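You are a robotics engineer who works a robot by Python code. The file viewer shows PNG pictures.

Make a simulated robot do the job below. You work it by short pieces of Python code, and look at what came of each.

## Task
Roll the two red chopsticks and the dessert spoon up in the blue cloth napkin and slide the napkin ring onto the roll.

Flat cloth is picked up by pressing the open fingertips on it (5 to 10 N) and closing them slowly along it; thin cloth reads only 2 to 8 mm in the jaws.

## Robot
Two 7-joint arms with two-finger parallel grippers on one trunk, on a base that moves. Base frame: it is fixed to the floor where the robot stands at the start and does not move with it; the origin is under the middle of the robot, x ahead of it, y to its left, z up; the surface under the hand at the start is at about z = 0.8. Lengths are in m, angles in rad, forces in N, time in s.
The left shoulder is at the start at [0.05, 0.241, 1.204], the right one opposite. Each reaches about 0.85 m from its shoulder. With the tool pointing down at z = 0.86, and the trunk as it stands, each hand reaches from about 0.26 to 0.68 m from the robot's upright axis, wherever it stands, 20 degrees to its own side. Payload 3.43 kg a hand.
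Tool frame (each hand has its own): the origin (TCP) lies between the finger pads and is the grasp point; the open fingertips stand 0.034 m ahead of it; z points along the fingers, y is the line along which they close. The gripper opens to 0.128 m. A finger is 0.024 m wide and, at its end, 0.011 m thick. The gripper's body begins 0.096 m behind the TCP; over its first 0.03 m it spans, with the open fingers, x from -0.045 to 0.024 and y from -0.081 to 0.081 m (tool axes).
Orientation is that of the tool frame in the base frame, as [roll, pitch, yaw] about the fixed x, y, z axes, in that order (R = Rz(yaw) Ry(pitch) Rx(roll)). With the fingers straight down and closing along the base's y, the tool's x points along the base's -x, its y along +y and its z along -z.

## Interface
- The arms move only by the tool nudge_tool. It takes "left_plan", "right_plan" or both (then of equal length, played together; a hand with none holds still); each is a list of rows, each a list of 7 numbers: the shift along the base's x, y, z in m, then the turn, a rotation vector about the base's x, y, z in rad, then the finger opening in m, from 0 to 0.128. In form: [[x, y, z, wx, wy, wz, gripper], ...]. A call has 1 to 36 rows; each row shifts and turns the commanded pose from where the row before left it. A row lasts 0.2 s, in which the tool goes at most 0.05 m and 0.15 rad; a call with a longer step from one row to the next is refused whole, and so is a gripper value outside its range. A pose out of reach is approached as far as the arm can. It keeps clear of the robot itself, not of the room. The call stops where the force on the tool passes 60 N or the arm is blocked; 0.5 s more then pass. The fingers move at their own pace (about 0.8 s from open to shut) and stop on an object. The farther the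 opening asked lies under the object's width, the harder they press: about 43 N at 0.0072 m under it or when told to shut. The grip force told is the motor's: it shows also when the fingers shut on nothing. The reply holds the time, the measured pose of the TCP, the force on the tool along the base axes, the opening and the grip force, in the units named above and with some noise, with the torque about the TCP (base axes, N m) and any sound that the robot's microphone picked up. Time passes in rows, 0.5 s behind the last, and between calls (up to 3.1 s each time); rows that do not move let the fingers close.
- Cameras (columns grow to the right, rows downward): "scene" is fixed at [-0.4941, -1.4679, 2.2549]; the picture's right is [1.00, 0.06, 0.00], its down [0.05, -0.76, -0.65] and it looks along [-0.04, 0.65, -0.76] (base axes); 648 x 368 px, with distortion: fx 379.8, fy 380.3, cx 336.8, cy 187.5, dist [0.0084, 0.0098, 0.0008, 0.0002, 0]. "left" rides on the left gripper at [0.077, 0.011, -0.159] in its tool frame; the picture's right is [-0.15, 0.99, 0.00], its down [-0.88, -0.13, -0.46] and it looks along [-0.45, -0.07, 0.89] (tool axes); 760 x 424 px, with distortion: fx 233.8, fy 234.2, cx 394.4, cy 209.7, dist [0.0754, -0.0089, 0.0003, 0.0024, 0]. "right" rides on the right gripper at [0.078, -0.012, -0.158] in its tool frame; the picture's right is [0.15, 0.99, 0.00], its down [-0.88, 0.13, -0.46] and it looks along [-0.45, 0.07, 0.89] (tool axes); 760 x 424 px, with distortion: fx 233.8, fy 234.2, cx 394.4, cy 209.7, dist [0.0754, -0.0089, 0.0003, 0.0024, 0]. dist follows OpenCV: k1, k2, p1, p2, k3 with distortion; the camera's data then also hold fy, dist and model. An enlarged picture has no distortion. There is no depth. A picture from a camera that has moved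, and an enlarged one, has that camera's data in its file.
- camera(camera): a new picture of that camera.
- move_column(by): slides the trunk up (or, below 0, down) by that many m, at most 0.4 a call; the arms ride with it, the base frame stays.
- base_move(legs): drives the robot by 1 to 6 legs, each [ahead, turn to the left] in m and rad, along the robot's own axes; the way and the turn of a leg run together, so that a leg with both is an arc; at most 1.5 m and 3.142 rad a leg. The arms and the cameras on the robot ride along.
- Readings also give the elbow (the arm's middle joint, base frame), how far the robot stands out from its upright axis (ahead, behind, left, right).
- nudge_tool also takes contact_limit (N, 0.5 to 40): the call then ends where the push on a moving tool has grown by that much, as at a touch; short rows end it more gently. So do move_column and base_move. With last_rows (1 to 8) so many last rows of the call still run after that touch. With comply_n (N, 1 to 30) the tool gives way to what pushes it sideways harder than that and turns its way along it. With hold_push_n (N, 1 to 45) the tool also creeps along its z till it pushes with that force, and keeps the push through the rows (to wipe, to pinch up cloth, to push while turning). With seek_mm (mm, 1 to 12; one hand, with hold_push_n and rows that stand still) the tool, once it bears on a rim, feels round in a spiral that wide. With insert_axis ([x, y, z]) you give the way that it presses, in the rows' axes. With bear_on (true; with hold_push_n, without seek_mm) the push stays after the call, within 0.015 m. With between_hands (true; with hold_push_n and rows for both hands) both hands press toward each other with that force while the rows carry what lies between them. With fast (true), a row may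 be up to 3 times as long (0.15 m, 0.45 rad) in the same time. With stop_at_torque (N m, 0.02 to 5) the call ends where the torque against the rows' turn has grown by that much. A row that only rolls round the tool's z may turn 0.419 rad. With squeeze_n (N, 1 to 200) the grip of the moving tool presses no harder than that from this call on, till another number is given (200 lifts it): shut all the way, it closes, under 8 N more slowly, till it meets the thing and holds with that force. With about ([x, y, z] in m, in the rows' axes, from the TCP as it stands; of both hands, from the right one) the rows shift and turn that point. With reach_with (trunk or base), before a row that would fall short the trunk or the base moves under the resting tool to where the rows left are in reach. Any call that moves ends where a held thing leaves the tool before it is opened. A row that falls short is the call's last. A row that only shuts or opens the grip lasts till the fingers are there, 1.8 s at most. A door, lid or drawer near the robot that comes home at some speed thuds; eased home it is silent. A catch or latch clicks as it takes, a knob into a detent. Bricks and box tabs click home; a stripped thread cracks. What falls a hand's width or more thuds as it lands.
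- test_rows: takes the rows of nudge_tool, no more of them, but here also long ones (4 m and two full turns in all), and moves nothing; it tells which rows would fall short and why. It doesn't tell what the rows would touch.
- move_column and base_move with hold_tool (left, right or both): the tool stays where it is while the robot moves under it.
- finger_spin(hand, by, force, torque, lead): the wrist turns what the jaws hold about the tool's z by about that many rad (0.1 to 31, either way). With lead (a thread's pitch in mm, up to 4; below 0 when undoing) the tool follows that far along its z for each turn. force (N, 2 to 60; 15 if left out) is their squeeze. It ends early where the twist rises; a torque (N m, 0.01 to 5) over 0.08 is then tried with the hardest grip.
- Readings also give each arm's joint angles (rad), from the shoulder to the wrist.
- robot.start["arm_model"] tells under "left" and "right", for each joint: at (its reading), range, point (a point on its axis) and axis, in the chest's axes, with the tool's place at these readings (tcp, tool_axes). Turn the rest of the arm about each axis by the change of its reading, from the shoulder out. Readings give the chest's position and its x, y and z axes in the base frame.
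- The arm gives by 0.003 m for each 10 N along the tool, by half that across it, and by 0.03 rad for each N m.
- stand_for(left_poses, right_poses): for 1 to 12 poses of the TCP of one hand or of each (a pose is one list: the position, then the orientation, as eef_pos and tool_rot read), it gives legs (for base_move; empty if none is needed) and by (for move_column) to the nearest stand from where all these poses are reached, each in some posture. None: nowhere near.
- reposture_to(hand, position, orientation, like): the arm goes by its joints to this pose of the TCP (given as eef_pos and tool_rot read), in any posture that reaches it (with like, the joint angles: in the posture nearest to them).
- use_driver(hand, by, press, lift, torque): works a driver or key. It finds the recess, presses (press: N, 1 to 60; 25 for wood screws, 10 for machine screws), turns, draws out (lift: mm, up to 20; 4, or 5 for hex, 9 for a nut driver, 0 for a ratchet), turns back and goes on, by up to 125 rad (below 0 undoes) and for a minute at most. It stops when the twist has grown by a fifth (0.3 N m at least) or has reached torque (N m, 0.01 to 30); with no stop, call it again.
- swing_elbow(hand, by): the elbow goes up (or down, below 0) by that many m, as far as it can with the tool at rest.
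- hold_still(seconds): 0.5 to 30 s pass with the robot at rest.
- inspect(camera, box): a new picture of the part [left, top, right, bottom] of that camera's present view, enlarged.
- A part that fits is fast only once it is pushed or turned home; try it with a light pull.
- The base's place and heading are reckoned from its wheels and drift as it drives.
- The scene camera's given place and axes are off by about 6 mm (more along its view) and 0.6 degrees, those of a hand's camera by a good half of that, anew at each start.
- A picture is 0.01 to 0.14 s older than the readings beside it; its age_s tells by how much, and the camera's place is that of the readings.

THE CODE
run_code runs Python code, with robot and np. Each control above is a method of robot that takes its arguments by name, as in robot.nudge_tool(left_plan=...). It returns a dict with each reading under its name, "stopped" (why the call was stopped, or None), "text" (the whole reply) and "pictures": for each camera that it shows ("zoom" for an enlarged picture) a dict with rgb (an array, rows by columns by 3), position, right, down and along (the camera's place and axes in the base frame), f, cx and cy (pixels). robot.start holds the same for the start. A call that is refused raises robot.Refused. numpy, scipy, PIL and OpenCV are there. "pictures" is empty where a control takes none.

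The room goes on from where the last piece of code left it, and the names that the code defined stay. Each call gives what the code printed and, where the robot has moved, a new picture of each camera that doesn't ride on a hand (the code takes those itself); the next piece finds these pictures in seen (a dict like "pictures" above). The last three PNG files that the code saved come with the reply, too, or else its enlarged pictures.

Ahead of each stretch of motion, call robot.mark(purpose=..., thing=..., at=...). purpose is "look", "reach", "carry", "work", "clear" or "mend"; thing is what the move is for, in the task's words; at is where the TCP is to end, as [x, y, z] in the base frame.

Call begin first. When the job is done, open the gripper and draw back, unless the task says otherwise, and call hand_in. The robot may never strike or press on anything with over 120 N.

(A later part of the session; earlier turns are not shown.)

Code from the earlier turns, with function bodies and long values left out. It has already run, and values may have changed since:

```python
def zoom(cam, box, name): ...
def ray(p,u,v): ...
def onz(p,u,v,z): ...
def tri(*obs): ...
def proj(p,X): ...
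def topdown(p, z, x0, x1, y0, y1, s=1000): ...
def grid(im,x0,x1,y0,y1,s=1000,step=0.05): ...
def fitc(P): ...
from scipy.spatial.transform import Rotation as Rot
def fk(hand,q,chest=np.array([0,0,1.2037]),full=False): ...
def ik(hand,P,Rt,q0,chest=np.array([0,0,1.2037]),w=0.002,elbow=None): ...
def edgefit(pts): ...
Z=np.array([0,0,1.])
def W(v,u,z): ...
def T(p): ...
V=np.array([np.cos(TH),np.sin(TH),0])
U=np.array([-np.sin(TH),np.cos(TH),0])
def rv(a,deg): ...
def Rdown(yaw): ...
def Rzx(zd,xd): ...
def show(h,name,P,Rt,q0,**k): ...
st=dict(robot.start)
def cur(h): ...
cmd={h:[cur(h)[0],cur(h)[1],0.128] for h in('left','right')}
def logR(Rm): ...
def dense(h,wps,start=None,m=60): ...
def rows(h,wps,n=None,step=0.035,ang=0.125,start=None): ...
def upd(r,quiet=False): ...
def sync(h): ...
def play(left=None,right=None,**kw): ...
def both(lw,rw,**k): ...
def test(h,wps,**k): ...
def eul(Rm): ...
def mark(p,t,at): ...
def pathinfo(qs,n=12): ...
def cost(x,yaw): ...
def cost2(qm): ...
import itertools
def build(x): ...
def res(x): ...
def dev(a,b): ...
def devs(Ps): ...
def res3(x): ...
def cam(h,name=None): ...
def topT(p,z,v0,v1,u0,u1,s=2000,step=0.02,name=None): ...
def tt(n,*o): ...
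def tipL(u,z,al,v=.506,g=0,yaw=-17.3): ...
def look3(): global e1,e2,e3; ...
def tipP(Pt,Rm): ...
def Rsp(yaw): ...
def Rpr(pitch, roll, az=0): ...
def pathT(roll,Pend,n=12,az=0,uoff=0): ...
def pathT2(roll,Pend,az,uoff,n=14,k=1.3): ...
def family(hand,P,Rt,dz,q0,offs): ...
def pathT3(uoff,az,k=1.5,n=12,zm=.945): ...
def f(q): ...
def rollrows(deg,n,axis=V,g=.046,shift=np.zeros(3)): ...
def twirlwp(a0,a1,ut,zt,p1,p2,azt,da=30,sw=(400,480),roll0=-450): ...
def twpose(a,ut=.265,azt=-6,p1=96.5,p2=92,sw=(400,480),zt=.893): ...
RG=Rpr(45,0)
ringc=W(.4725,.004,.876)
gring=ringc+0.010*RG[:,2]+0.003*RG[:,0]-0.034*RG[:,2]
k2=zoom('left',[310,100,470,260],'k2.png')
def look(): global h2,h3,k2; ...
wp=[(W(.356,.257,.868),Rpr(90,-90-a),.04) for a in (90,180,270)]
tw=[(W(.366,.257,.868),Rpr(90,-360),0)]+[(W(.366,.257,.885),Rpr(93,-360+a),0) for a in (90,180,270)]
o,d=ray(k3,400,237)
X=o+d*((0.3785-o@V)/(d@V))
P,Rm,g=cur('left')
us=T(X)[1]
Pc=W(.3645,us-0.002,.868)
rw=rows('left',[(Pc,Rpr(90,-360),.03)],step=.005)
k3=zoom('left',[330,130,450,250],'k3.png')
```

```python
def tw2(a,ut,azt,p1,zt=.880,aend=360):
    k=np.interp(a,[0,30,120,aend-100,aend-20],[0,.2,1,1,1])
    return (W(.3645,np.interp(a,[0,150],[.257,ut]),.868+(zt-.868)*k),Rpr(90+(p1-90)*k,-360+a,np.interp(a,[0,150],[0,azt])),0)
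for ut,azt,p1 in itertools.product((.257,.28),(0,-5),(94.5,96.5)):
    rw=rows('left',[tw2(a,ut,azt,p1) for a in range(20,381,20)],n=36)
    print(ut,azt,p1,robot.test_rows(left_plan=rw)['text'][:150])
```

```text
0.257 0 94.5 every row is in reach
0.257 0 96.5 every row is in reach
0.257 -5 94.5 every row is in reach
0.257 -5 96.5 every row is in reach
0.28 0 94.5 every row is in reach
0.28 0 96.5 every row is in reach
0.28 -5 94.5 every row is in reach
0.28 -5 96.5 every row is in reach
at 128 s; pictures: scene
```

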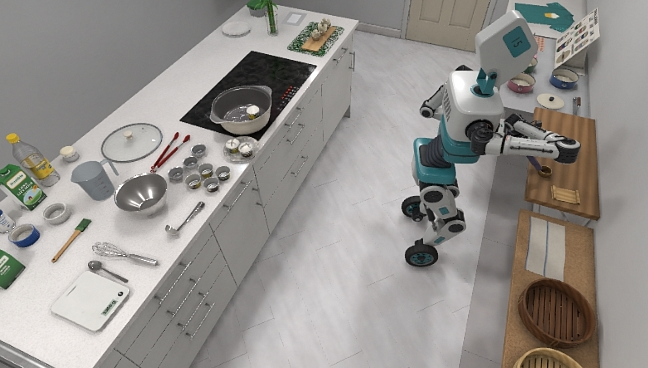

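```python
mark('work','blue cloth napkin',W(.3645,.257,.869))
rw=rows('left',[tw2(a,.257,0,94.5) for a in range(20,181,20)],ang=.145)
play(left=rw)
k3=zoom('left',[320,100,460,250],'k3.png');h2=zoom('right',[0,0,260,260],'h2.png')
```

```text
t 132.8 stopped None
  left vuz [0.3632 0.2578 0.8805] cmd-meas [ 1.3 -0.8 -0.5] rot 0.4 g 0.0113 gf 42.9 F [-0.2  0.2 -1.2] q [-0.49  0.27 -0.3   2.16  1.2   0.08 -1.11]
  right vuz [0.4053 0.0045 0.9483] cmd-meas [-0.6 -0.5 -0.2] rot 0.2 g 0.0896 gf 0.1 F [-0.4 -0.1  0.9] q [ 1.78  0.38 -1.84  2.44  1.   -1.87 -0.78]
at 133 s; pictures: scene, k3.png, h2.png
```

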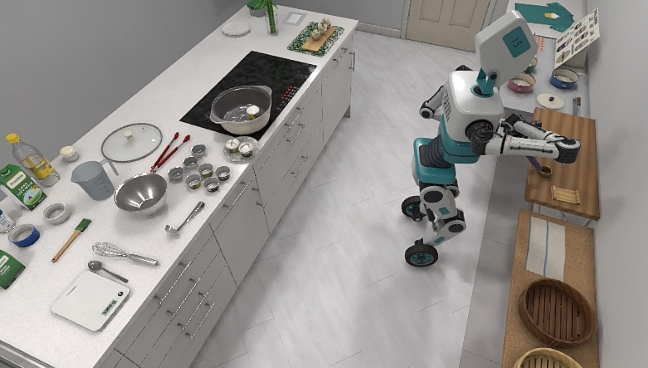

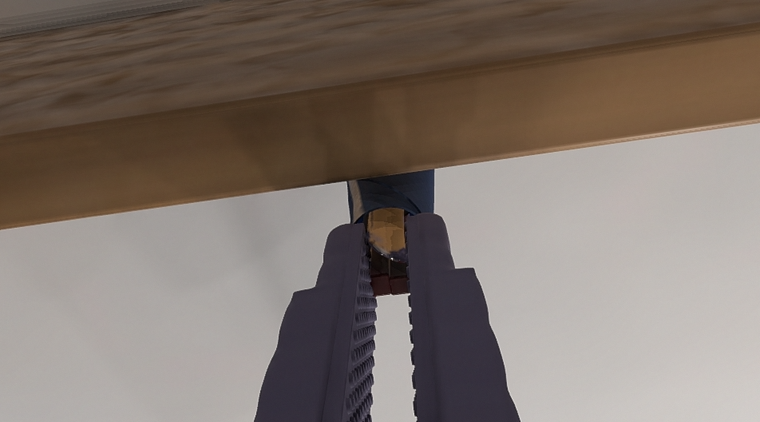

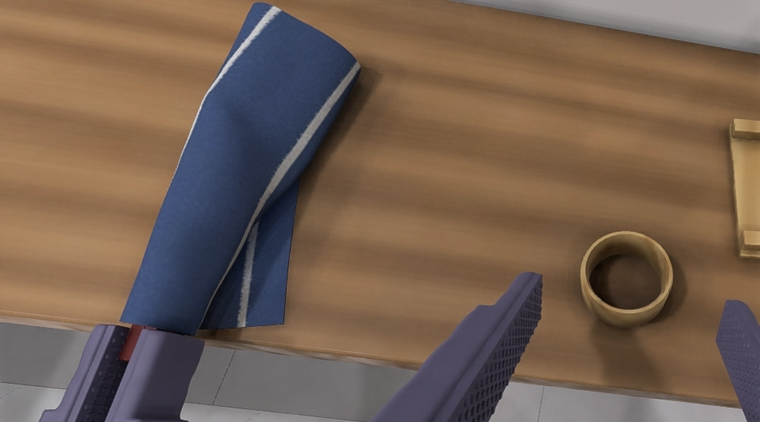

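```python
CH=np.array(st['chest position'])
# ring centre and axis in the right tool frame at the grasp
ring_t=RG.T@(ringc-gring);axis_t=RG.T@(-Z)
print(ring_t,axis_t)
def ringpose(c,beta,psi=0,pitch=0):
    Rm=rv(Z,psi)@rv(U,-pitch)@rv(V,beta)@RG@rv([0,0,1],180)
    return np.array(c)-Rm@ring_t,Rm
P,Rm=ringpose(W(.36,.257,.868),35);print(T(Rm@axis_t),T(Rm[:,2]),T(P))
qr=np.array(st['right_joint angles'])
for ur,beta,psi in itertools.product((.257,.20),(20,45),(0,20)):
    q=np.array([1.0,0.3,-1.3,2.0,0.3,-1.5,0.8])
    d=rv(Z,psi)@V
    for nm,c,b in (('entry',W(.375,ur,.868)-d*.03,beta),('end',W(.375,ur,.893)+d*.09,min(beta,30))):
        P,Rm=ringpose(c,b,psi);q,e=ik('right',P,Rm,q,chest=CH);pts=fk('right',q,CH,True)[2]
        print(ur,beta,psi,nm,round(e,4),np.round(q,2),'elb',np.round(pts[3],2),'wr',np.round(pts[5],2))
```

```text
[-0.003  0.     0.024] [-0.7071 -0.      0.7071]
[ 1. -0.  0.] [ 0.7071  0.4056 -0.5792] [0.3409 0.2485 0.8802]
0.257 20 0 entry 0.0 [ 0.66 -0.28 -1.36  1.75 -0.26 -1.97  1.73] elb [ 0.23 -0.14  0.91] wr [0.21 0.13 1.04]
0.257 20 0 end 0.0 [ 0.8  -0.17 -1.13  1.66 -0.11 -1.79  1.59] elb [ 0.27 -0.17  0.94] wr [0.33 0.1  1.06]
0.257 20 20 entry 0.0 [ 0.65 -0.04 -1.31  2.02 -0.1  -1.76  1.49] elb [ 0.24 -0.21  0.9 ] wr [0.22 0.06 1.04]
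0.257 20 20 end 0.0 [ 0.81 -0.06 -1.1   1.73  0.09 -1.55  1.34] elb [ 0.28 -0.21  0.94] wr [0.34 0.06 1.06]
0.257 45 0 entry 0.0 [ 0.46 -0.07 -1.36  1.96 -0.49 -1.62  1.97] elb [ 0.19 -0.2   0.87] wr [0.19 0.07 1.  ]
0.257 45 0 end 0.0 [ 0.71 -0.1  -1.1   1.76 -0.17 -1.66  1.66] elb [ 0.26 -0.19  0.91] wr [0.32 0.07 1.05]
0.257 45 20 entry 0.0 [ 0.38  0.16 -1.18  2.16 -0.19 -1.29  1.63] elb [ 0.17 -0.27  0.86] wr [ 0.22 -0.01  1.  ]
0.257 45 20 end 0.0 [ 0.72  0.   -1.04  1.8   0.08 -1.41  1.39] elb [ 0.26 -0.23  0.91] wr [0.34 0.03 1.05]
0.2 20 0 entry 0.0 [ 0.49 -0.16 -1.31  1.99 -0.42 -2.01  1.58] elb [ 0.2  -0.17  0.88] wr [0.19 0.08 1.04]
0.2 20 0 end 0.0 [ 0.64 -0.07 -1.03  1.89 -0.21 -1.83  1.44] elb [ 0.24 -0.2   0.9 ] wr [0.31 0.04 1.06]
0.2 20 20 entry 0.0 [ 0.59  0.11 -1.3   2.22 -0.11 -1.81  1.47] elb [ 0.23 -0.26  0.89] wr [0.2  0.   1.04]
0.2 20 20 end 0.0 [ 0.76  0.1  -1.07  1.95  0.12 -1.6   1.33] elb [ 0.27 -0.25  0.92] wr [0.32 0.   1.06]
0.2 45 0 entry 0.0 [ 0.39  0.09 -1.36  2.17 -0.52 -1.64  1.93] elb [ 0.17 -0.25  0.86] wr [0.17 0.02 1.  ]
0.2 45 0 end 0.0 [ 0.65  0.05 -1.08  1.98 -0.15 -1.71  1.63] elb [ 0.25 -0.24  0.9 ] wr [0.3  0.01 1.05]
0.2 45 20 entry 0.0 [ 0.31  0.33 -1.14  2.33 -0.18 -1.28  1.62] elb [ 0.15 -0.33  0.86] wr [ 0.21 -0.06  1.  ]
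0.2 45 20 end 0.0 [ 0.67  0.16 -1.01  2.    0.13 -1.45  1.38] elb [ 0.25 -0.28  0.9 ] wr [ 0.33 -0.02  1.05]
at 133 s; pictures: none, as the robot has not moved
```

```python
def seq(h,segs):
    out=[];s0=list(cmd[h])
    for wps,n in segs:
        out+=rows(h,wps,n=n,start=s0);s0=list(wps[-1])
    return out
def trial(ur,beta,psi,ve=.375):
    d=rv(Z,psi)@V
    e0=W(ve,ur,.868);bowl=e0+d*.145+[0,0,.035]
    Lsegs=[([tw2(a,.257,0,94.5) for a in (240,300,360)],6),([(W(.30,.26,.88),Rpr(90,0),.05),(W(.36,.28,.96),Rpr(85,0),.08)],3),([(W(.46,.28,.98),Rpr(45,0,psi),.08),(bowl+[0,0,.05],Rpr(0,0,psi),.08),(bowl,Rpr(0,0,psi),.08)],7),([(bowl,Rpr(0,0,psi),.08)],20)]
    Pe,Re=ringpose(e0-d*.045,beta,psi)
    mid=(W(.40,.06,.95),RG@rv([0,0,1],80),0)
    Rsegs=[([(gring,RG,.09)],8),([(gring+[0,0,.04],RG,0)],8),([mid,(Pe+[0,0,.03]-U*.05,Re,0),(Pe,Re,0)],14),([(*ringpose(e0+d*.01,beta,psi),0),(*ringpose(e0+d*.01+[0,0,.028],min(beta,30),psi),0),(*ringpose(e0+d*.09+[0,0,.028],min(beta,30),psi),0)],6)]
    return robot.test_rows(left_plan=seq('left',Lsegs),right_plan=seq('right',Rsegs))['text']
for ur,beta,psi in itertools.product((.257,),(10,30,45),(0,15,30)): print(ur,beta,psi,trial(ur,beta,psi)[:420])
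```

```text
0.257 10 0 left hand would fall short: row 10, 11 (row 10: joint 4 at its end (1 is at the shoulder); short by 0.041 m and 0.244 rad; another posture of the arm reaches the last pose; with reach_with the robot looks for a place from which the rows are in reach)
right hand would fall short: row 30, 31 (row 30: the arm would meet the robot's body; short by 0.043 m and 0.017 rad; another posture of the arm reaches the last pose; w
0.257 10 15 left hand would fall short: row 10, 11 (row 10: joint 4 at its end (1 is at the shoulder); short by 0.04 m and 0.244 rad; another posture of the arm reaches the last pose; with reach_with the robot looks for a place from which the rows are in reach)
0.257 10 30 left hand would fall short: row 10, 11 (row 10: joint 4 at its end (1 is at the shoulder); short by 0.038 m and 0.262 rad; another posture of the arm reaches the last pose; with reach_with the robot looks for a place from which the rows are in reach)
0.257 30 0 left hand would fall short: row 10, 11 (row 10: joint 4 at its end (1 is at the shoulder); short by 0.041 m and 0.244 rad; another posture of the arm reaches the last pose; with reach_with the robot looks for a place from which the rows are in reach)
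right hand would fall short: row 29 (row 29: the arm would meet the robot's body; short by 0.018 m and 0.14 rad; another posture of the arm reaches the last pose; with r
0.257 30 15 left hand would fall short: row 10, 11 (row 10: joint 4 at its end (1 is at the shoulder); short by 0.04 m and 0.244 rad; another posture of the arm reaches the last pose; with reach_with the robot looks for a place from which the rows are in reach)
0.257 30 30 left hand would fall short: row 10, 11 (row 10: joint 4 at its end (1 is at the shoulder); short by 0.038 m and 0.262 rad; another posture of the arm reaches the last pose; with reach_with the robot looks for a place from which the rows are in reach)
0.257 45 0 left hand would fall short: row 10, 11 (row 10: joint 4 at its end (1 is at the shoulder); short by 0.041 m and 0.244 rad; another posture of the arm reaches the last pose; with reach_with the robot looks for a place from which the rows are in reach)
right hand would fall short: row 28, 29, 30 (row 28: the arm would meet the robot's body; short by 0.007 m and 0.07 rad; another posture of the arm reaches the last pose
0.257 45 15 left hand would fall short: row 10, 11 (row 10: joint 4 at its end (1 is at the shoulder); short by 0.04 m and 0.244 rad; another posture of the arm reaches the last pose; with reach_with the robot looks for a place from which the rows are in reach)
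0.257 45 30 left hand would fall short: row 10, 11 (row 10: joint 4 at its end (1 is at the shoulder); short by 0.038 m and 0.262 rad; another posture of the arm reaches the last pose; with reach_with the robot looks for a place from which the rows are in reach)
at 133 s; pictures: scene
```

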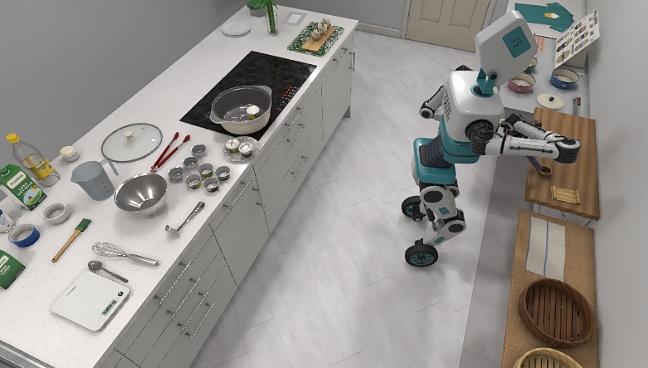

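```python
wp=[tw2(a,.257,0,94.5) for a in range(200,281,20)]+[(W(.3645,.257,.878),Rpr(93.5,-50),0),(W(.3645,.257,.875),Rpr(92,-25),0),(W(.3645,.257,.873),Rpr(91,0),0)]
rw=rows('left',wp,ang=.145);tx=robot.test_rows(left_plan=rw)['text'];print(tx)
if 'every' in tx:
    play(left=rw)
    k3=zoom('left',[320,100,460,250],'k3.png');h2=zoom('right',[0,0,260,260],'h2.png')
```

```text
every row is in reach
t 137.7 stopped None
  left vuz [0.3636 0.2592 0.8712] cmd-meas [ 0.9 -2.2  1.8] rot 0.3 g 0.0113 gf 42.5 F [-0.5 -0.1 -1. ] q [-0.5   0.24 -0.28  2.19 -0.51 -0.06 -2.56]
  right vuz [0.4053 0.0045 0.9483] cmd-meas [-0.6 -0.5 -0.2] rot 0.2 g 0.0896 gf 0.1 F [ 0.3  0.  -0.3] q [ 1.78  0.38 -1.84  2.44  1.   -1.87 -0.78]
at 138 s; pictures: scene, k3.png, h2.png
```

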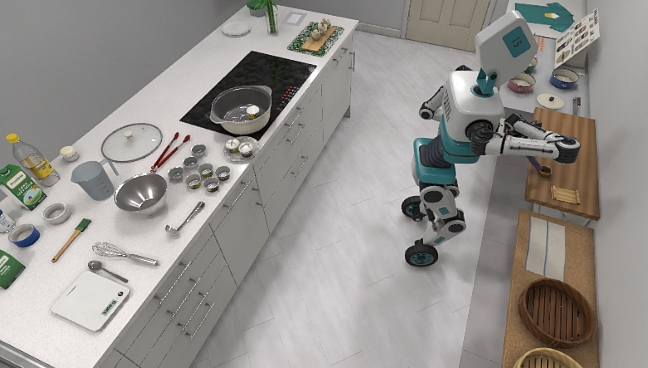

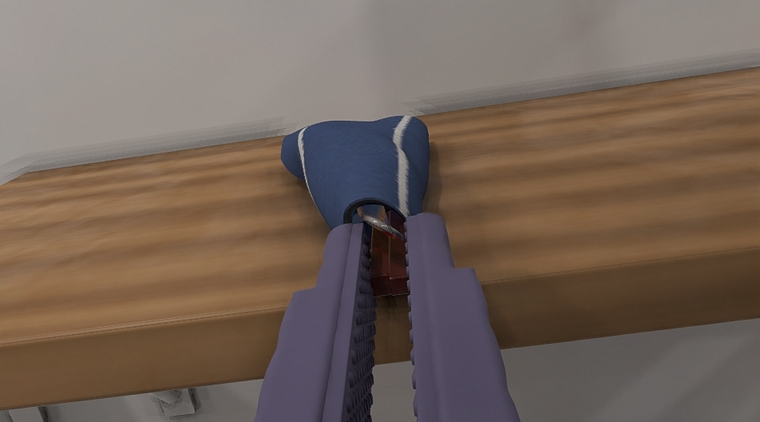

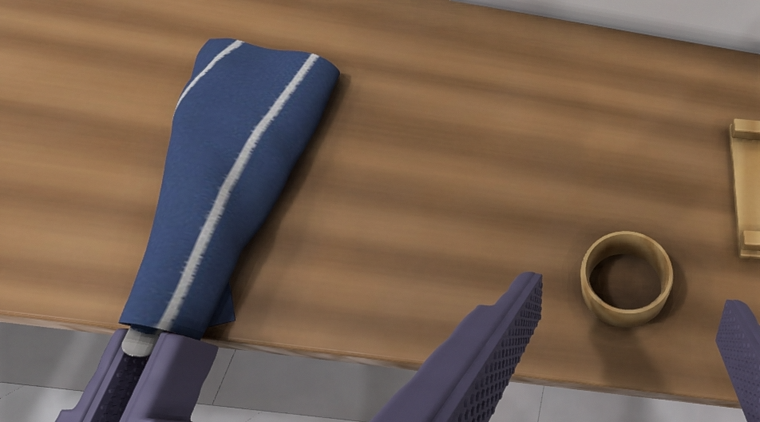

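```python
r14=cam('right');topT(r14,0.875,.36,.66,.16,.36,s=2500,name='t14.png')
k4=zoom('left',[355,135,425,205],'k4.png');h4=zoom('right',[10,130,130,240],'h4.png')
```

```text
at 138 s; pictures: t14.png, k4.png, h4.png
```

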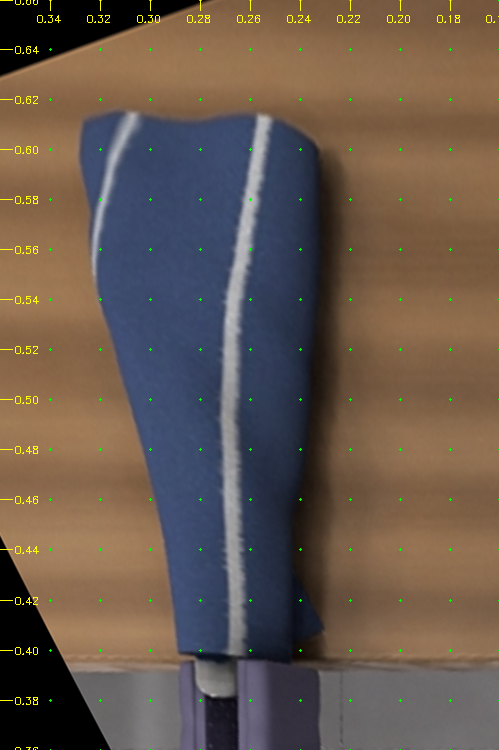

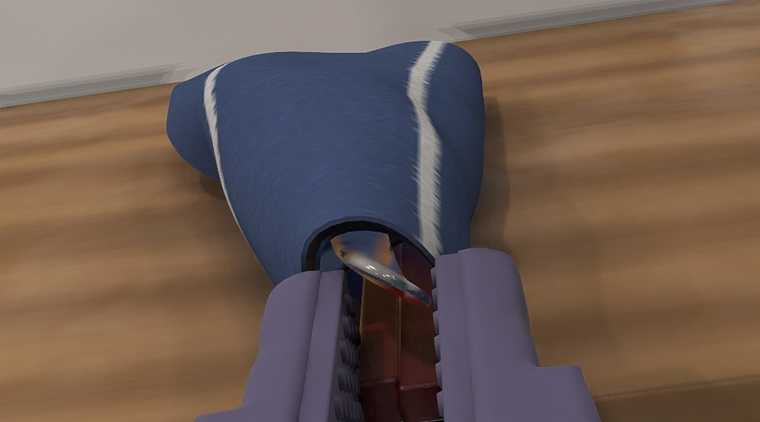

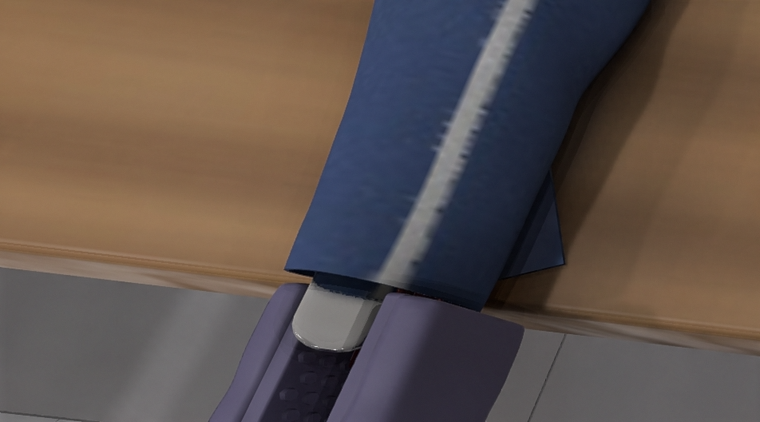

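```python
mark('clear','blue cloth napkin',W(.338,.257,.869))
play(left=rows('left',[(W(.3645,.257,.8705),Rpr(90,0),0)],n=2))
play(left=[[0,0,0,0,0,0,.026]])
k4=zoom('left',[345,130,435,215],'k4.png');h2=zoom('right',[0,0,260,260],'h2.png')
```

```text
t 139.0 stopped None
  left vuz [0.3636 0.2592 0.8724] cmd-meas [ 0.9 -2.2 -1.9] rot 0.3 g 0.0113 gf 43.6 F [-0.3  0.1 -0.4] q [-0.49  0.26 -0.29  2.2  -0.5  -0.1  -2.56]
  right vuz [0.4053 0.0045 0.9483] cmd-meas [-0.6 -0.5 -0.2] rot 0.2 g 0.0896 gf 0.1 F [ 0.4  0.4 -0.3] q [ 1.78  0.38 -1.84  2.44  1.   -1.87 -0.78]
t 139.9 stopped None
  left vuz [0.3636 0.2591 0.8723] cmd-meas [ 0.9 -2.1 -1.8] rot 0.4 g 0.0261 gf 0.0 F [ 0.   0.5 -0.3] q [-0.49  0.26 -0.29  2.2  -0.5  -0.1  -2.56]
  right vuz [0.4053 0.0045 0.9483] cmd-meas [-0.6 -0.5 -0.2] rot 0.2 g 0.0896 gf 0.0 F [-0.  -0.5 -0.2] q [ 1.78  0.38 -1.84  2.44  1.   -1.87 -0.78]
at 142 s; pictures: scene, k4.png, h2.png
```

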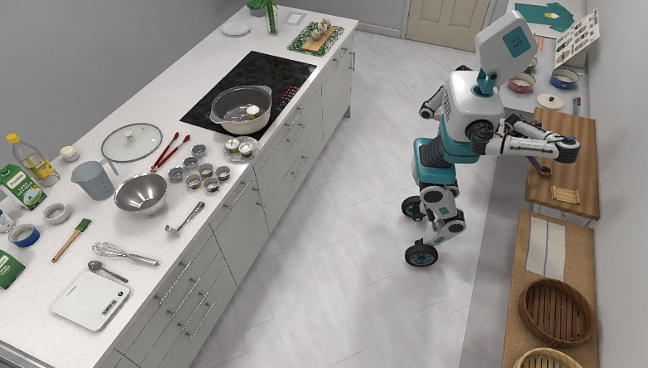

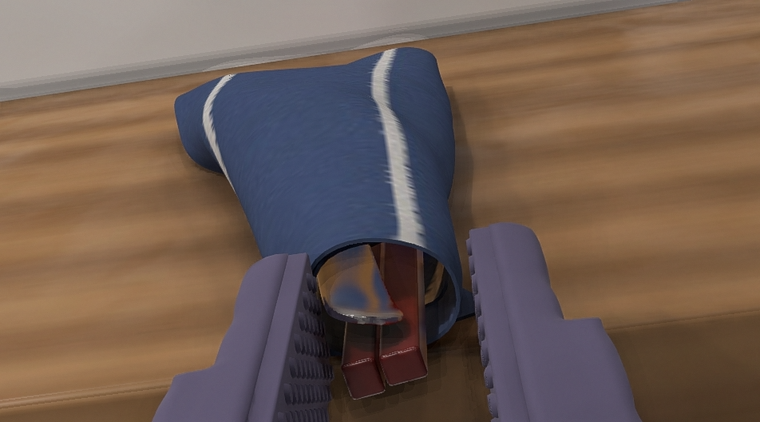

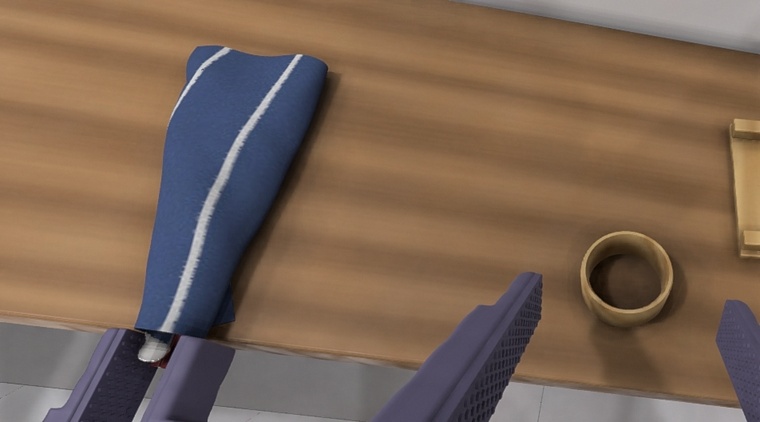

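```python
o,d=ray(k4,385,374);X=o+d*((0.3785-o@V)/(d@V));print(T(X));ue=T(X)[1]-0.002
mark('work','chopsticks and dessert spoon',W(.359,ue,.868))
Rl=Rpr(90,0)
rw=rows('left',[(W(.35,ue,.869),Rl,.026),(W(.338,ue,.868),Rl,.026)],step=.013)+[[0,0,0,0,0,0,0.001]]
play(left=rw,squeeze_n=15)
rw=rows('left',[(W(.359,ue,.868),Rl,.001)],step=.005)
play(left=rw,contact_limit=4)
k4=zoom('left',[345,130,435,215],'k4.png');h2=zoom('right',[0,0,260,260],'h2.png')
```

```text
[0.3785 0.2631 0.8634]
t 145.1 stopped None
  left vuz [0.3382 0.2622 0.8688] cmd-meas [-0.2 -1.1 -0.8] rot 0.5 g 0.0002 gf 3.0 F [-0.9 -0.1 -0.4] q [-0.59  0.26 -0.24  2.23 -0.51 -0.03 -2.55]
  right vuz [0.4053 0.0045 0.9483] cmd-meas [-0.6 -0.5 -0.2] rot 0.2 g 0.0896 gf 0.1 F [ 0.  -0.4  0.4] q [ 1.78  0.38 -1.84  2.44  1.   -1.87 -0.78]
t 146.5 stopped None
  left vuz [0.3579 0.263  0.8692] cmd-meas [ 1.1 -1.9 -1.2] rot 0.3 g 0.0002 gf 3.9 F [-0.2 -0.3  0.1] q [-0.51  0.27 -0.27  2.2  -0.51 -0.08 -2.54]
  right vuz [0.4053 0.0045 0.9483] cmd-meas [-0.6 -0.5 -0.2] rot 0.2 g 0.0896 gf 0.0 F [-0.5  1.1 -0.3] q [ 1.78  0.38 -1.84  2.44  1.   -1.87 -0.78]
at 147 s; pictures: scene, k4.png, h2.png
```

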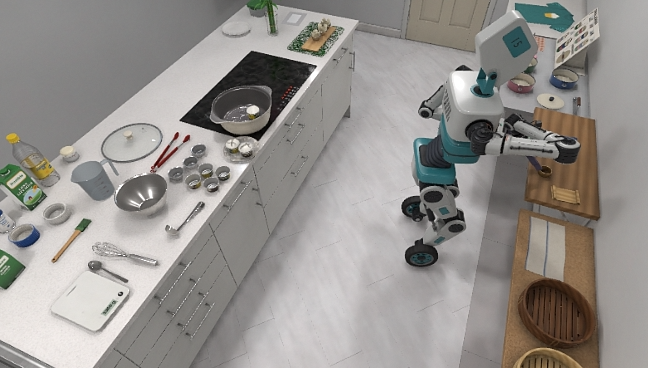

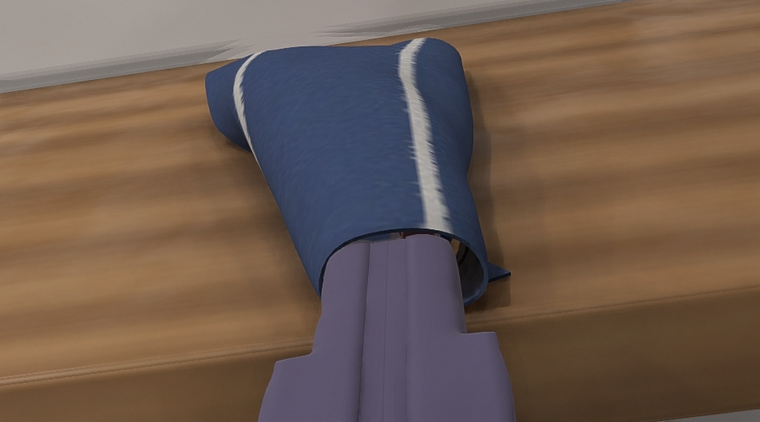

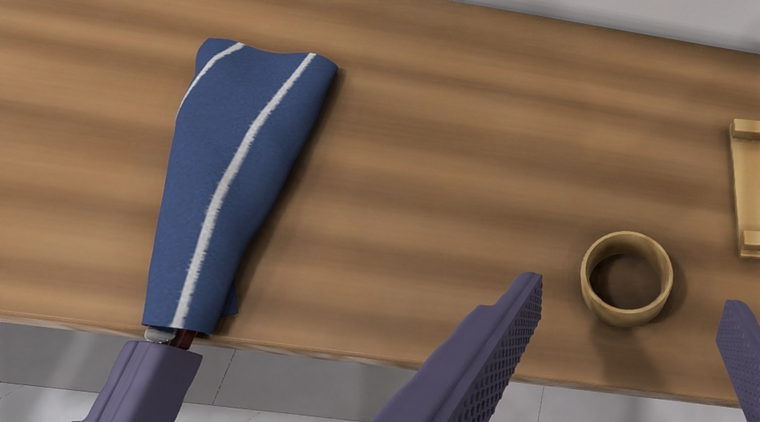

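```python
m1=zoom('right',[345,135,435,215],'m1.png');r15=cam('right');topT(r15,0.875,.36,.66,.16,.36,s=2500,name='t15.png')
```

```text
at 147 s; pictures: m1.png, t15.png
```

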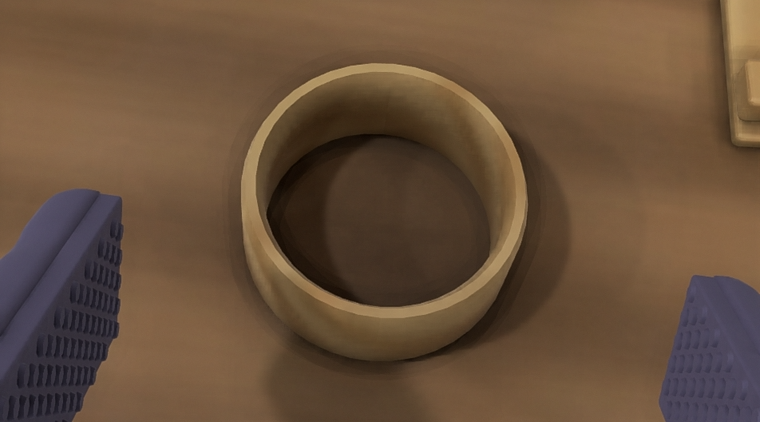

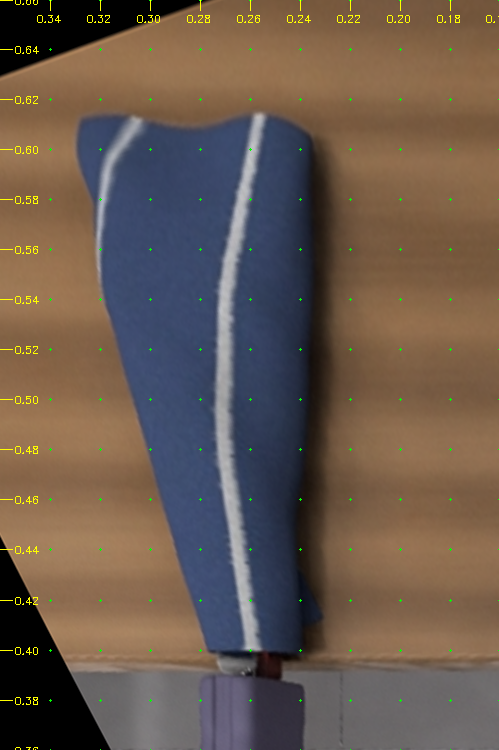

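```python
oo=[(241,190),(275,105),(380,63),(480,103),(528,200),(495,277),(390,318),(285,277)]
ii=[(256,190),(286,112),(380,72),(470,110),(515,200),(486,269),(390,307),(295,269)]
bb=[(270,200),(310,152),(375,134),(445,156),(485,205),(490,245)]
for zz in(.888,.892): 
    c,rr=fitc([T(onz(m1,u,v,zz)) for u,v in oo]);c2,r2_=fitc([T(onz(m1,u,v,zz)) for u,v in ii]);print(zz,c,rr,c2,r2_)
print(fitc([T(onz(m1,u,v,.861)) for u,v in bb]))
PSI=6
bowl=W(.549,.272,.861+.003+.034)
lwp=[(W(.350,.262,.885),Rpr(90,0),.004),(W(.36,.264,.925),Rpr(88,-2),.02),(W(.43,.268,.965),Rpr(65,-5),.05),(W(.51,.272,.975),Rpr(28,-6),.085),(bowl+[0,0,.06],Rpr(4,0,PSI),.1)]
rw=rows('left',lwp+[(bowl,Rpr(4,0,PSI),.1)],ang=.14);print(len(rw),robot.test_rows(left_plan=rw)['text'])
```

```text
0.888 [0.4673 0.0083] 0.028780189863985176 [0.4673 0.0082] 0.026196753461868106
0.892 [0.4653 0.0084] 0.02827327326575997 [0.4653 0.0083] 0.02573533992664311
(array([0.4692, 0.0077]), np.float64(0.02545665210460191))
14 every row is in reach
at 147 s; pictures: scene
```

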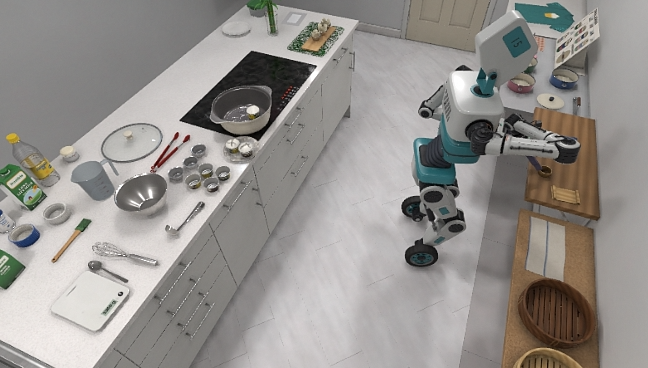

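```python
ringc=W(.4705,.007,.877)
gring=ringc+0.010*RG[:,2]+0.003*RG[:,0]-0.034*RG[:,2]
mark('reach','napkin ring',gring)
rwp=[(gring-0.03*RG[:,2],RG,.085),(gring,RG,.08)]
a,b=both(lwp,rwp,ang=.14,step=.03);tx=robot.test_rows(left_plan=a,right_plan=b)['text'];print(len(a),tx)
if 'every' in tx:
    play(a,b)
    m1=zoom('right',[320,120,460,260],'m1.png');l16=cam('left','l16.png');n1=zoom('left',[310,50,480,280],'n1.png')
```

```text
13 every row is in reach
t 150.1 stopped None
  left vuz [0.5489 0.2735 0.9588] cmd-meas [ 0.1 -1.5 -0.8] rot 0.4 g 0.1002 gf 0.1 F [ 0.4  0.3 -0.1] q [ 1.39  0.07 -0.91  0.9   0.96 -1.87 -2.71]
  right vuz [0.4586 0.0078 0.8961] cmd-meas [-2.9 -0.8 -0. ] rot 0.2 g 0.0798 gf 0.1 F [-0.6 -0.8  0.8] q [ 1.79  0.42 -2.08  2.3   0.82 -1.64 -0.83]
at 150 s; pictures: scene, m1.png, l16.png, n1.png
```

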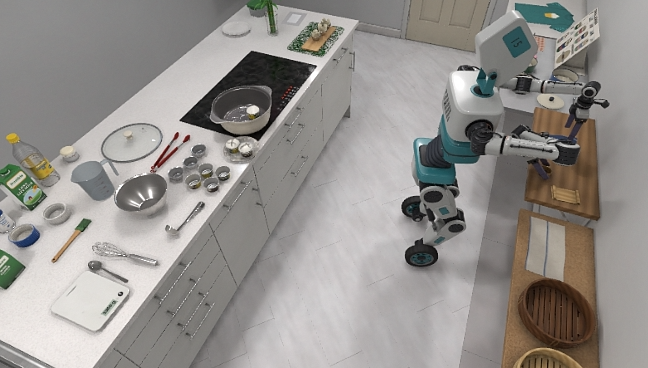

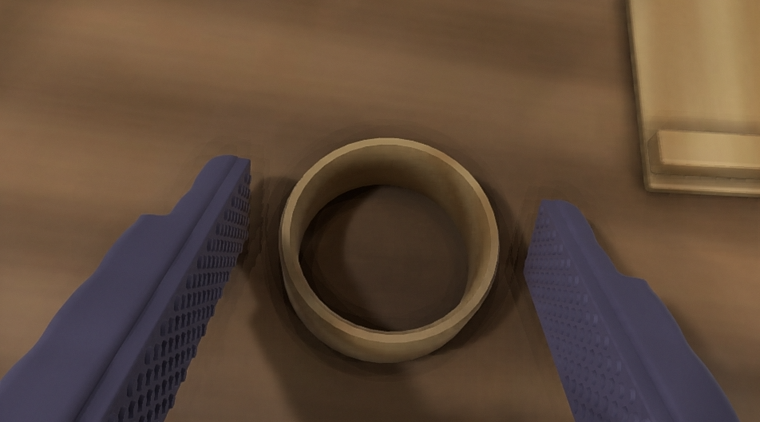

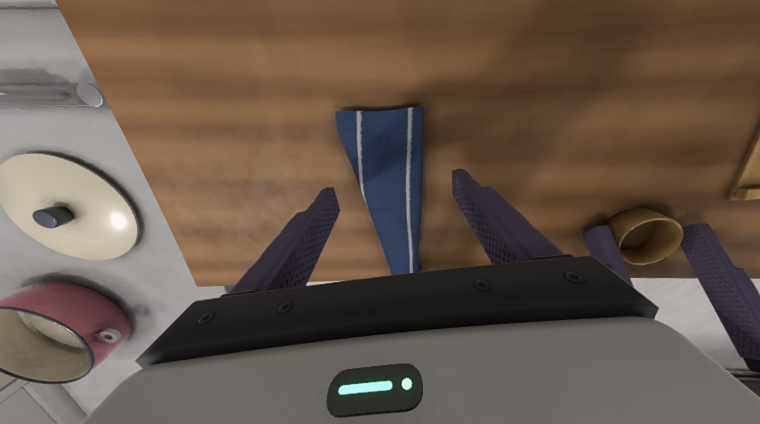

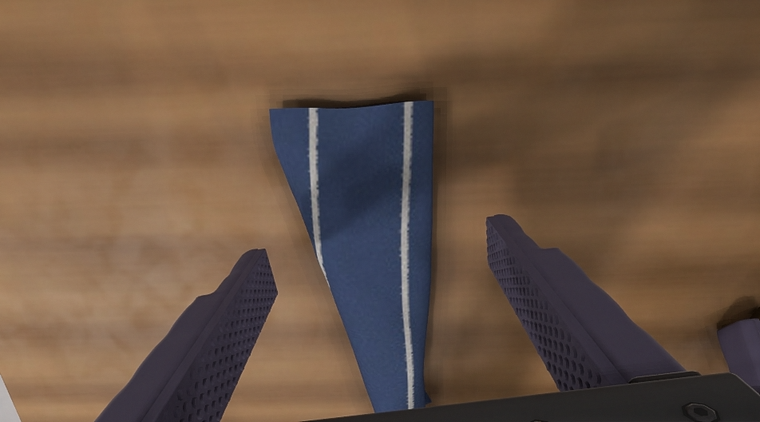

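```python
print('roll edges at bowl',T(onz(n1,313,245,.878)),T(onz(n1,430,245,.878)),'far',T(onz(n1,270,110,.875)),T(onz(n1,433,101,.88)))
play(right=[[0,0,0,0,0,0,0]],squeeze_n=25)
m1=zoom('right',[320,120,460,260],'m1.png')
```

```text
roll edges at bowl [0.5423 0.3145 0.878 ] [0.5398 0.2468 0.878 ] far [0.6154 0.3301 0.875 ] [0.6163 0.2458 0.88  ]
t 151.5 stopped None
  left vuz [0.5488 0.274  0.9584] cmd-meas [ 0.2 -2.  -0.4] rot 0.4 g 0.1002 gf 0.0 F [ 0.2 -0.2  1. ] q [ 1.39  0.07 -0.91  0.9   0.96 -1.87 -2.71]
  right vuz [0.4585 0.0079 0.8961] cmd-meas [-2.8 -0.9 -0. ] rot 0.2 g 0.0579 gf 24.7 F [ 0.7  0.2 -0.9] q [ 1.79  0.42 -2.08  2.3   0.82 -1.64 -0.83]
at 152 s; pictures: scene, m1.png
```

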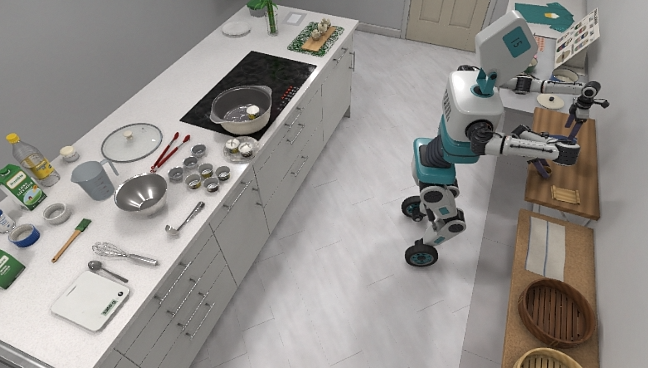

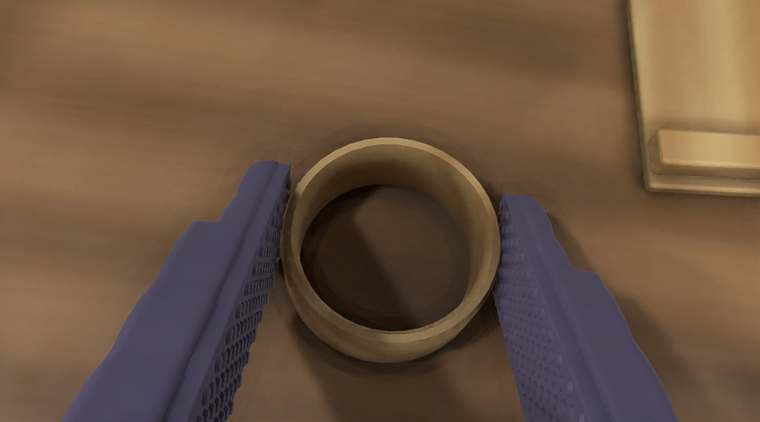

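```python
P,Rm,g=cur('right');ring_t=Rm.T@(W(.4705,.008,.875)-P);axis_t=Rm.T@(-Z);print(ring_t,axis_t)
bowl=W(.546,.278,.8985)
mark('reach','napkin roll',bowl)
rw=rows('left',[(bowl+[0,0,.03],Rpr(4,0,PSI),.1),(bowl,Rpr(4,0,PSI),.096)],step=.016)
play(left=rw)
play(left=[[0,0,0,0,0,0,.03]],squeeze_n=7)
n1=zoom('left',[310,50,480,280],'n1.png');h2=zoom('right',[0,0,260,260],'h2.png')
```

```text
[-0.0064 -0.      0.0234] [-0.7075  0.0025  0.7067]
t 153.1 stopped None
  left vuz [0.5463 0.2803 0.8987] cmd-meas [-0.3 -2.3 -0.2] rot 0.3 g 0.1002 gf 0.0 F [ 0.2 -0.2  0.1] q [ 1.3   0.13 -1.    0.95  0.99 -1.76 -2.69]
  right vuz [0.4585 0.008  0.8961] cmd-meas [-2.9 -1.  -0. ] rot 0.2 g 0.0578 gf 24.4 F [-0.3  0.9 -0.3] q [ 1.78  0.42 -2.08  2.3   0.82 -1.64 -0.83]
t 156.8 stopped None
  left vuz [0.5462 0.2804 0.8989] cmd-meas [-0.2 -2.4 -0.4] rot 0.3 g 0.0462 gf 0.1 F [-0.7 -0.2 -0.4] q [ 1.3   0.13 -1.    0.95  0.99 -1.76 -2.69]
  right vuz [0.4585 0.008  0.8961] cmd-meas [-2.9 -1.  -0. ] rot 0.2 g 0.0578 gf 24.0 F [ 0.8 -0.2 -0.8] q [ 1.78  0.42 -2.08  2.3   0.82 -1.64 -0.83]
at 158 s; pictures: scene, n1.png, h2.png
```

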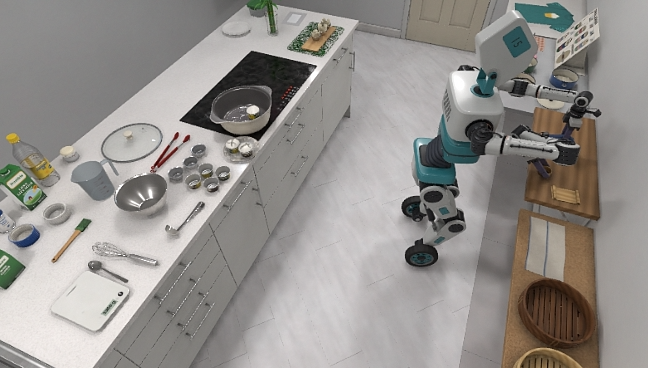

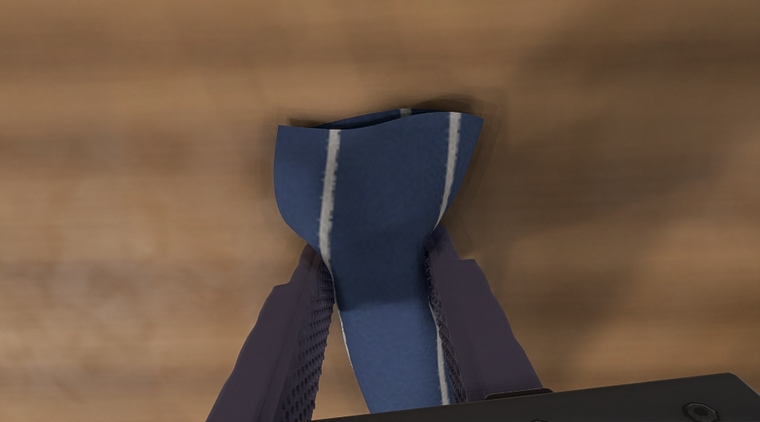

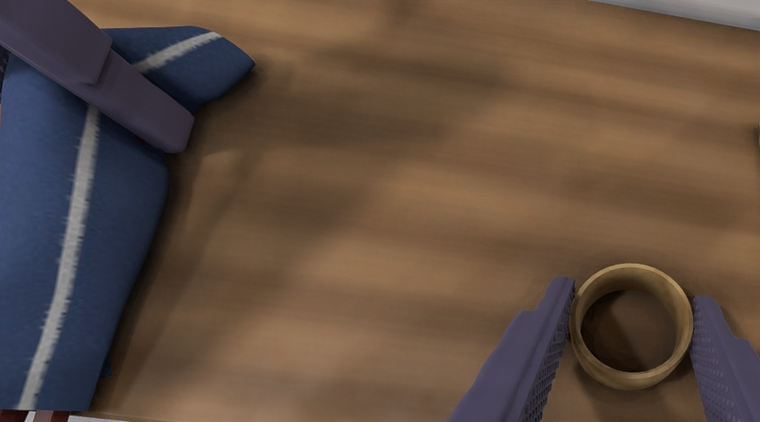

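```python
r=robot.hold_still(seconds=0.5);upd(r)
n1=zoom('left',[310,50,480,280],'n1.png')
```

```text
t 158.6 stopped None
  left vuz [0.5462 0.2805 0.8988] cmd-meas [-0.2 -2.5 -0.3] rot 0.3 g 0.0298 gf 0.5 F [-0.2 -0.2 -1.3] q [ 1.3   0.13 -1.    0.95  0.99 -1.76 -2.69]
  right vuz [0.4585 0.008  0.8961] cmd-meas [-2.9 -1.  -0. ] rot 0.2 g 0.0578 gf 24.4 F [ 0.3 -0.1  0.5] q [ 1.78  0.42 -2.08  2.3   0.82 -1.64 -0.83]
at 159 s; pictures: scene, n1.png
```

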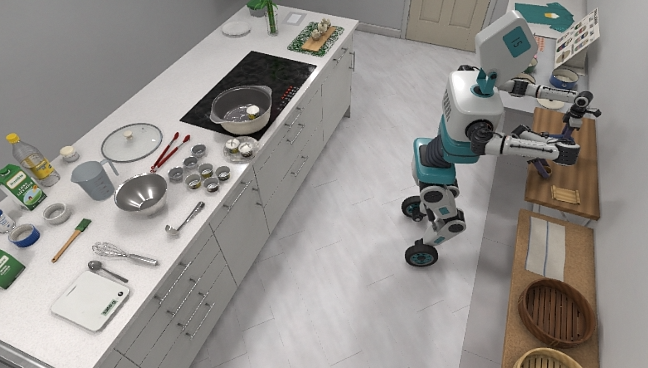

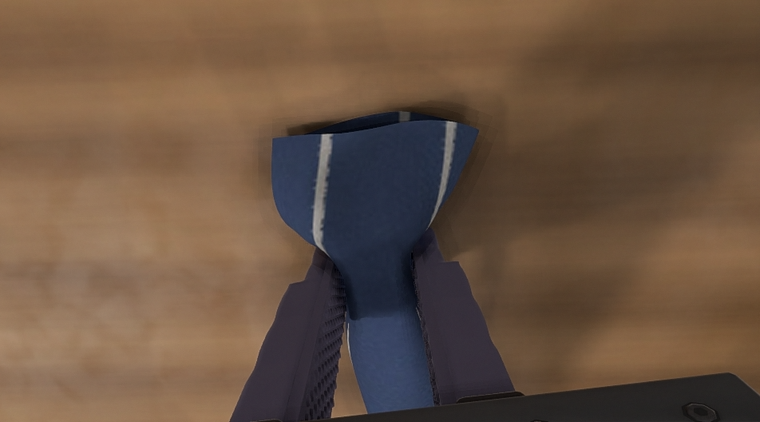

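```python
play(left=[[0,0,0,0,0,0,0]],squeeze_n=9)
n1=zoom('left',[310,50,480,280],'n1.png');h2=zoom('right',[0,0,200,300],'h2.png');h3=zoom('scene',[520,110,595,165],'h3.png')
```

```text
t 160.1 stopped None
  left vuz [0.5451 0.2807 0.899 ] cmd-meas [ 0.9 -2.7 -0.5] rot 0.3 g 0.0166 gf 7.4 F [-0.2  0.   0.6] q [ 1.3   0.12 -1.    0.95  0.99 -1.76 -2.69]
  right vuz [0.4585 0.0079 0.8961] cmd-meas [-2.8 -0.9 -0. ] rot 0.2 g 0.0578 gf 24.0 F [ 0.5 -1.1 -0.3] q [ 1.78  0.42 -2.08  2.3   0.82 -1.64 -0.83]
at 163 s; pictures: scene, n1.png, h2.png, h3.png
```

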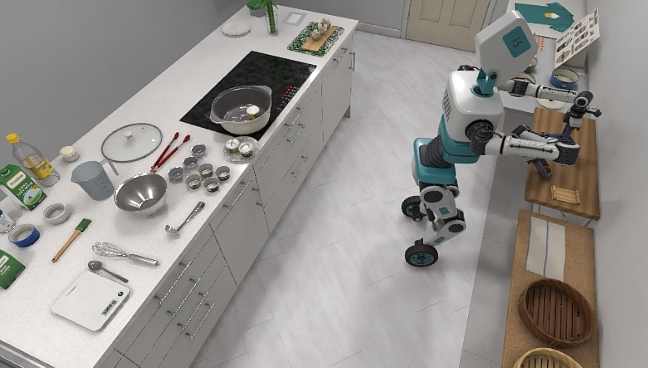

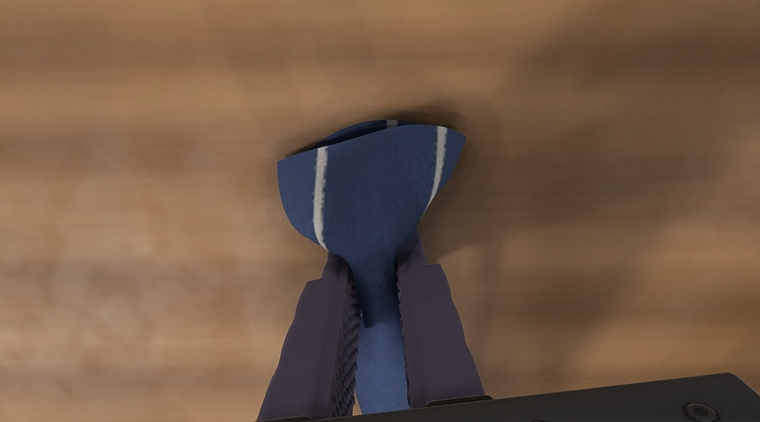

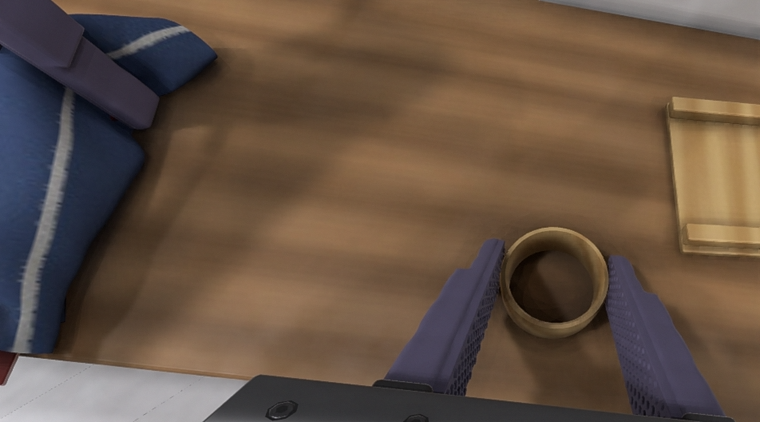

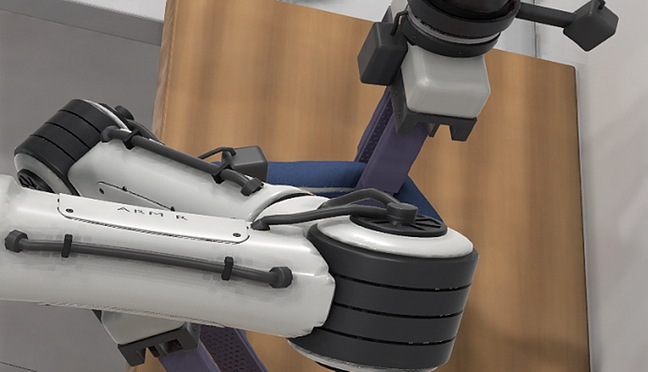

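```python
def ringpose(c,beta,psi=0,pitch=0):
    Rm=rv(Z,psi)@rv(U,-pitch)@rv(V,beta)@RG@rv([0,0,1],180)
    return np.array(c)-Rm@ring_t,Rm
PSI2=13
hold=W(.519,.292,.9005)
lwp=[(W(.543,.280,.9005),Rpr(4,0,PSI+.5),0),(hold,Rpr(4,0,PSI2),0)]
dax=rv(Z,PSI2)@V
e0=W(.366,.259,.868)
def rpath(beta,back=.036,psi=PSI2):
    Pe,Re=ringpose(e0-dax*back,beta,psi)
    R1=RG@rv([0,0,1],25);Rm=Rot.from_rotvec(.55*logR(Re@R1.T)).as_matrix()@R1
    return [(gring+[0,0,.025],RG,0),(W(.43,.03,.945),R1,0),(W(.36,.11,.93),Rm,0),(Pe+[0,0,.012]-U*.04,Re,0),(Pe,Re,0)]
for beta in(20,30,40):
    a,b=both(lwp,rpath(beta),ang=.14);print(beta,len(a),robot.test_rows(left_plan=a,right_plan=b)['text'][:300])
    print(np.degrees(np.linalg.norm(logR(rpath(beta)[-1][1]@rpath(beta)[1][1].T))))
```

```text
20 26 every row is in reach
160.4666117467533
30 26 every row is in reach
167.86717617770995
40 27 every row is in reach
175.309449421696
at 168 s; pictures: scene
```

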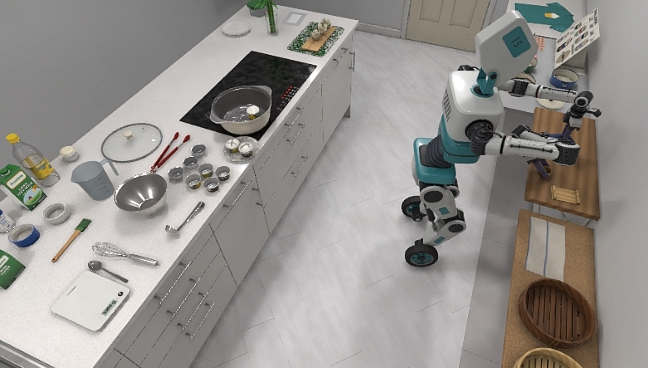

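```python
BETA=20
wpR=rpath(BETA,back=.042)
mark('carry','napkin ring',wpR[-1][0])
a,b=both(lwp,wpR,ang=.14);tx=robot.test_rows(left_plan=a,right_plan=b)['text'];print(len(a),tx)
if 'every' in tx:
    play(a,b)
    r17=cam('right','r17.png');m1=zoom('right',[320,110,460,260],'m1.png');h3=zoom('scene',[505,115,595,175],'h3.png')
```

```text
26 every row is in reach
t 174.8 stopped None
  left vuz [0.5188 0.2936 0.9001] cmd-meas [ 0.2 -1.6  0.4] rot 0.2 g 0.0167 gf 5.8 F [-0.6  0.3 -0.7] q [ 1.24  0.22 -0.96  1.14  0.99 -1.83 -2.52]
  right vuz [0.3052 0.2401 0.8789] cmd-meas [0.2 0.7 0.4] rot 0.6 g 0.0578 gf 24.4 F [-0.2  0.3 -0.3] q [ 1.23 -0.15 -1.73  1.94  0.39 -1.82  2.25]
at 177 s; pictures: scene, r17.png, m1.png, h3.png
```

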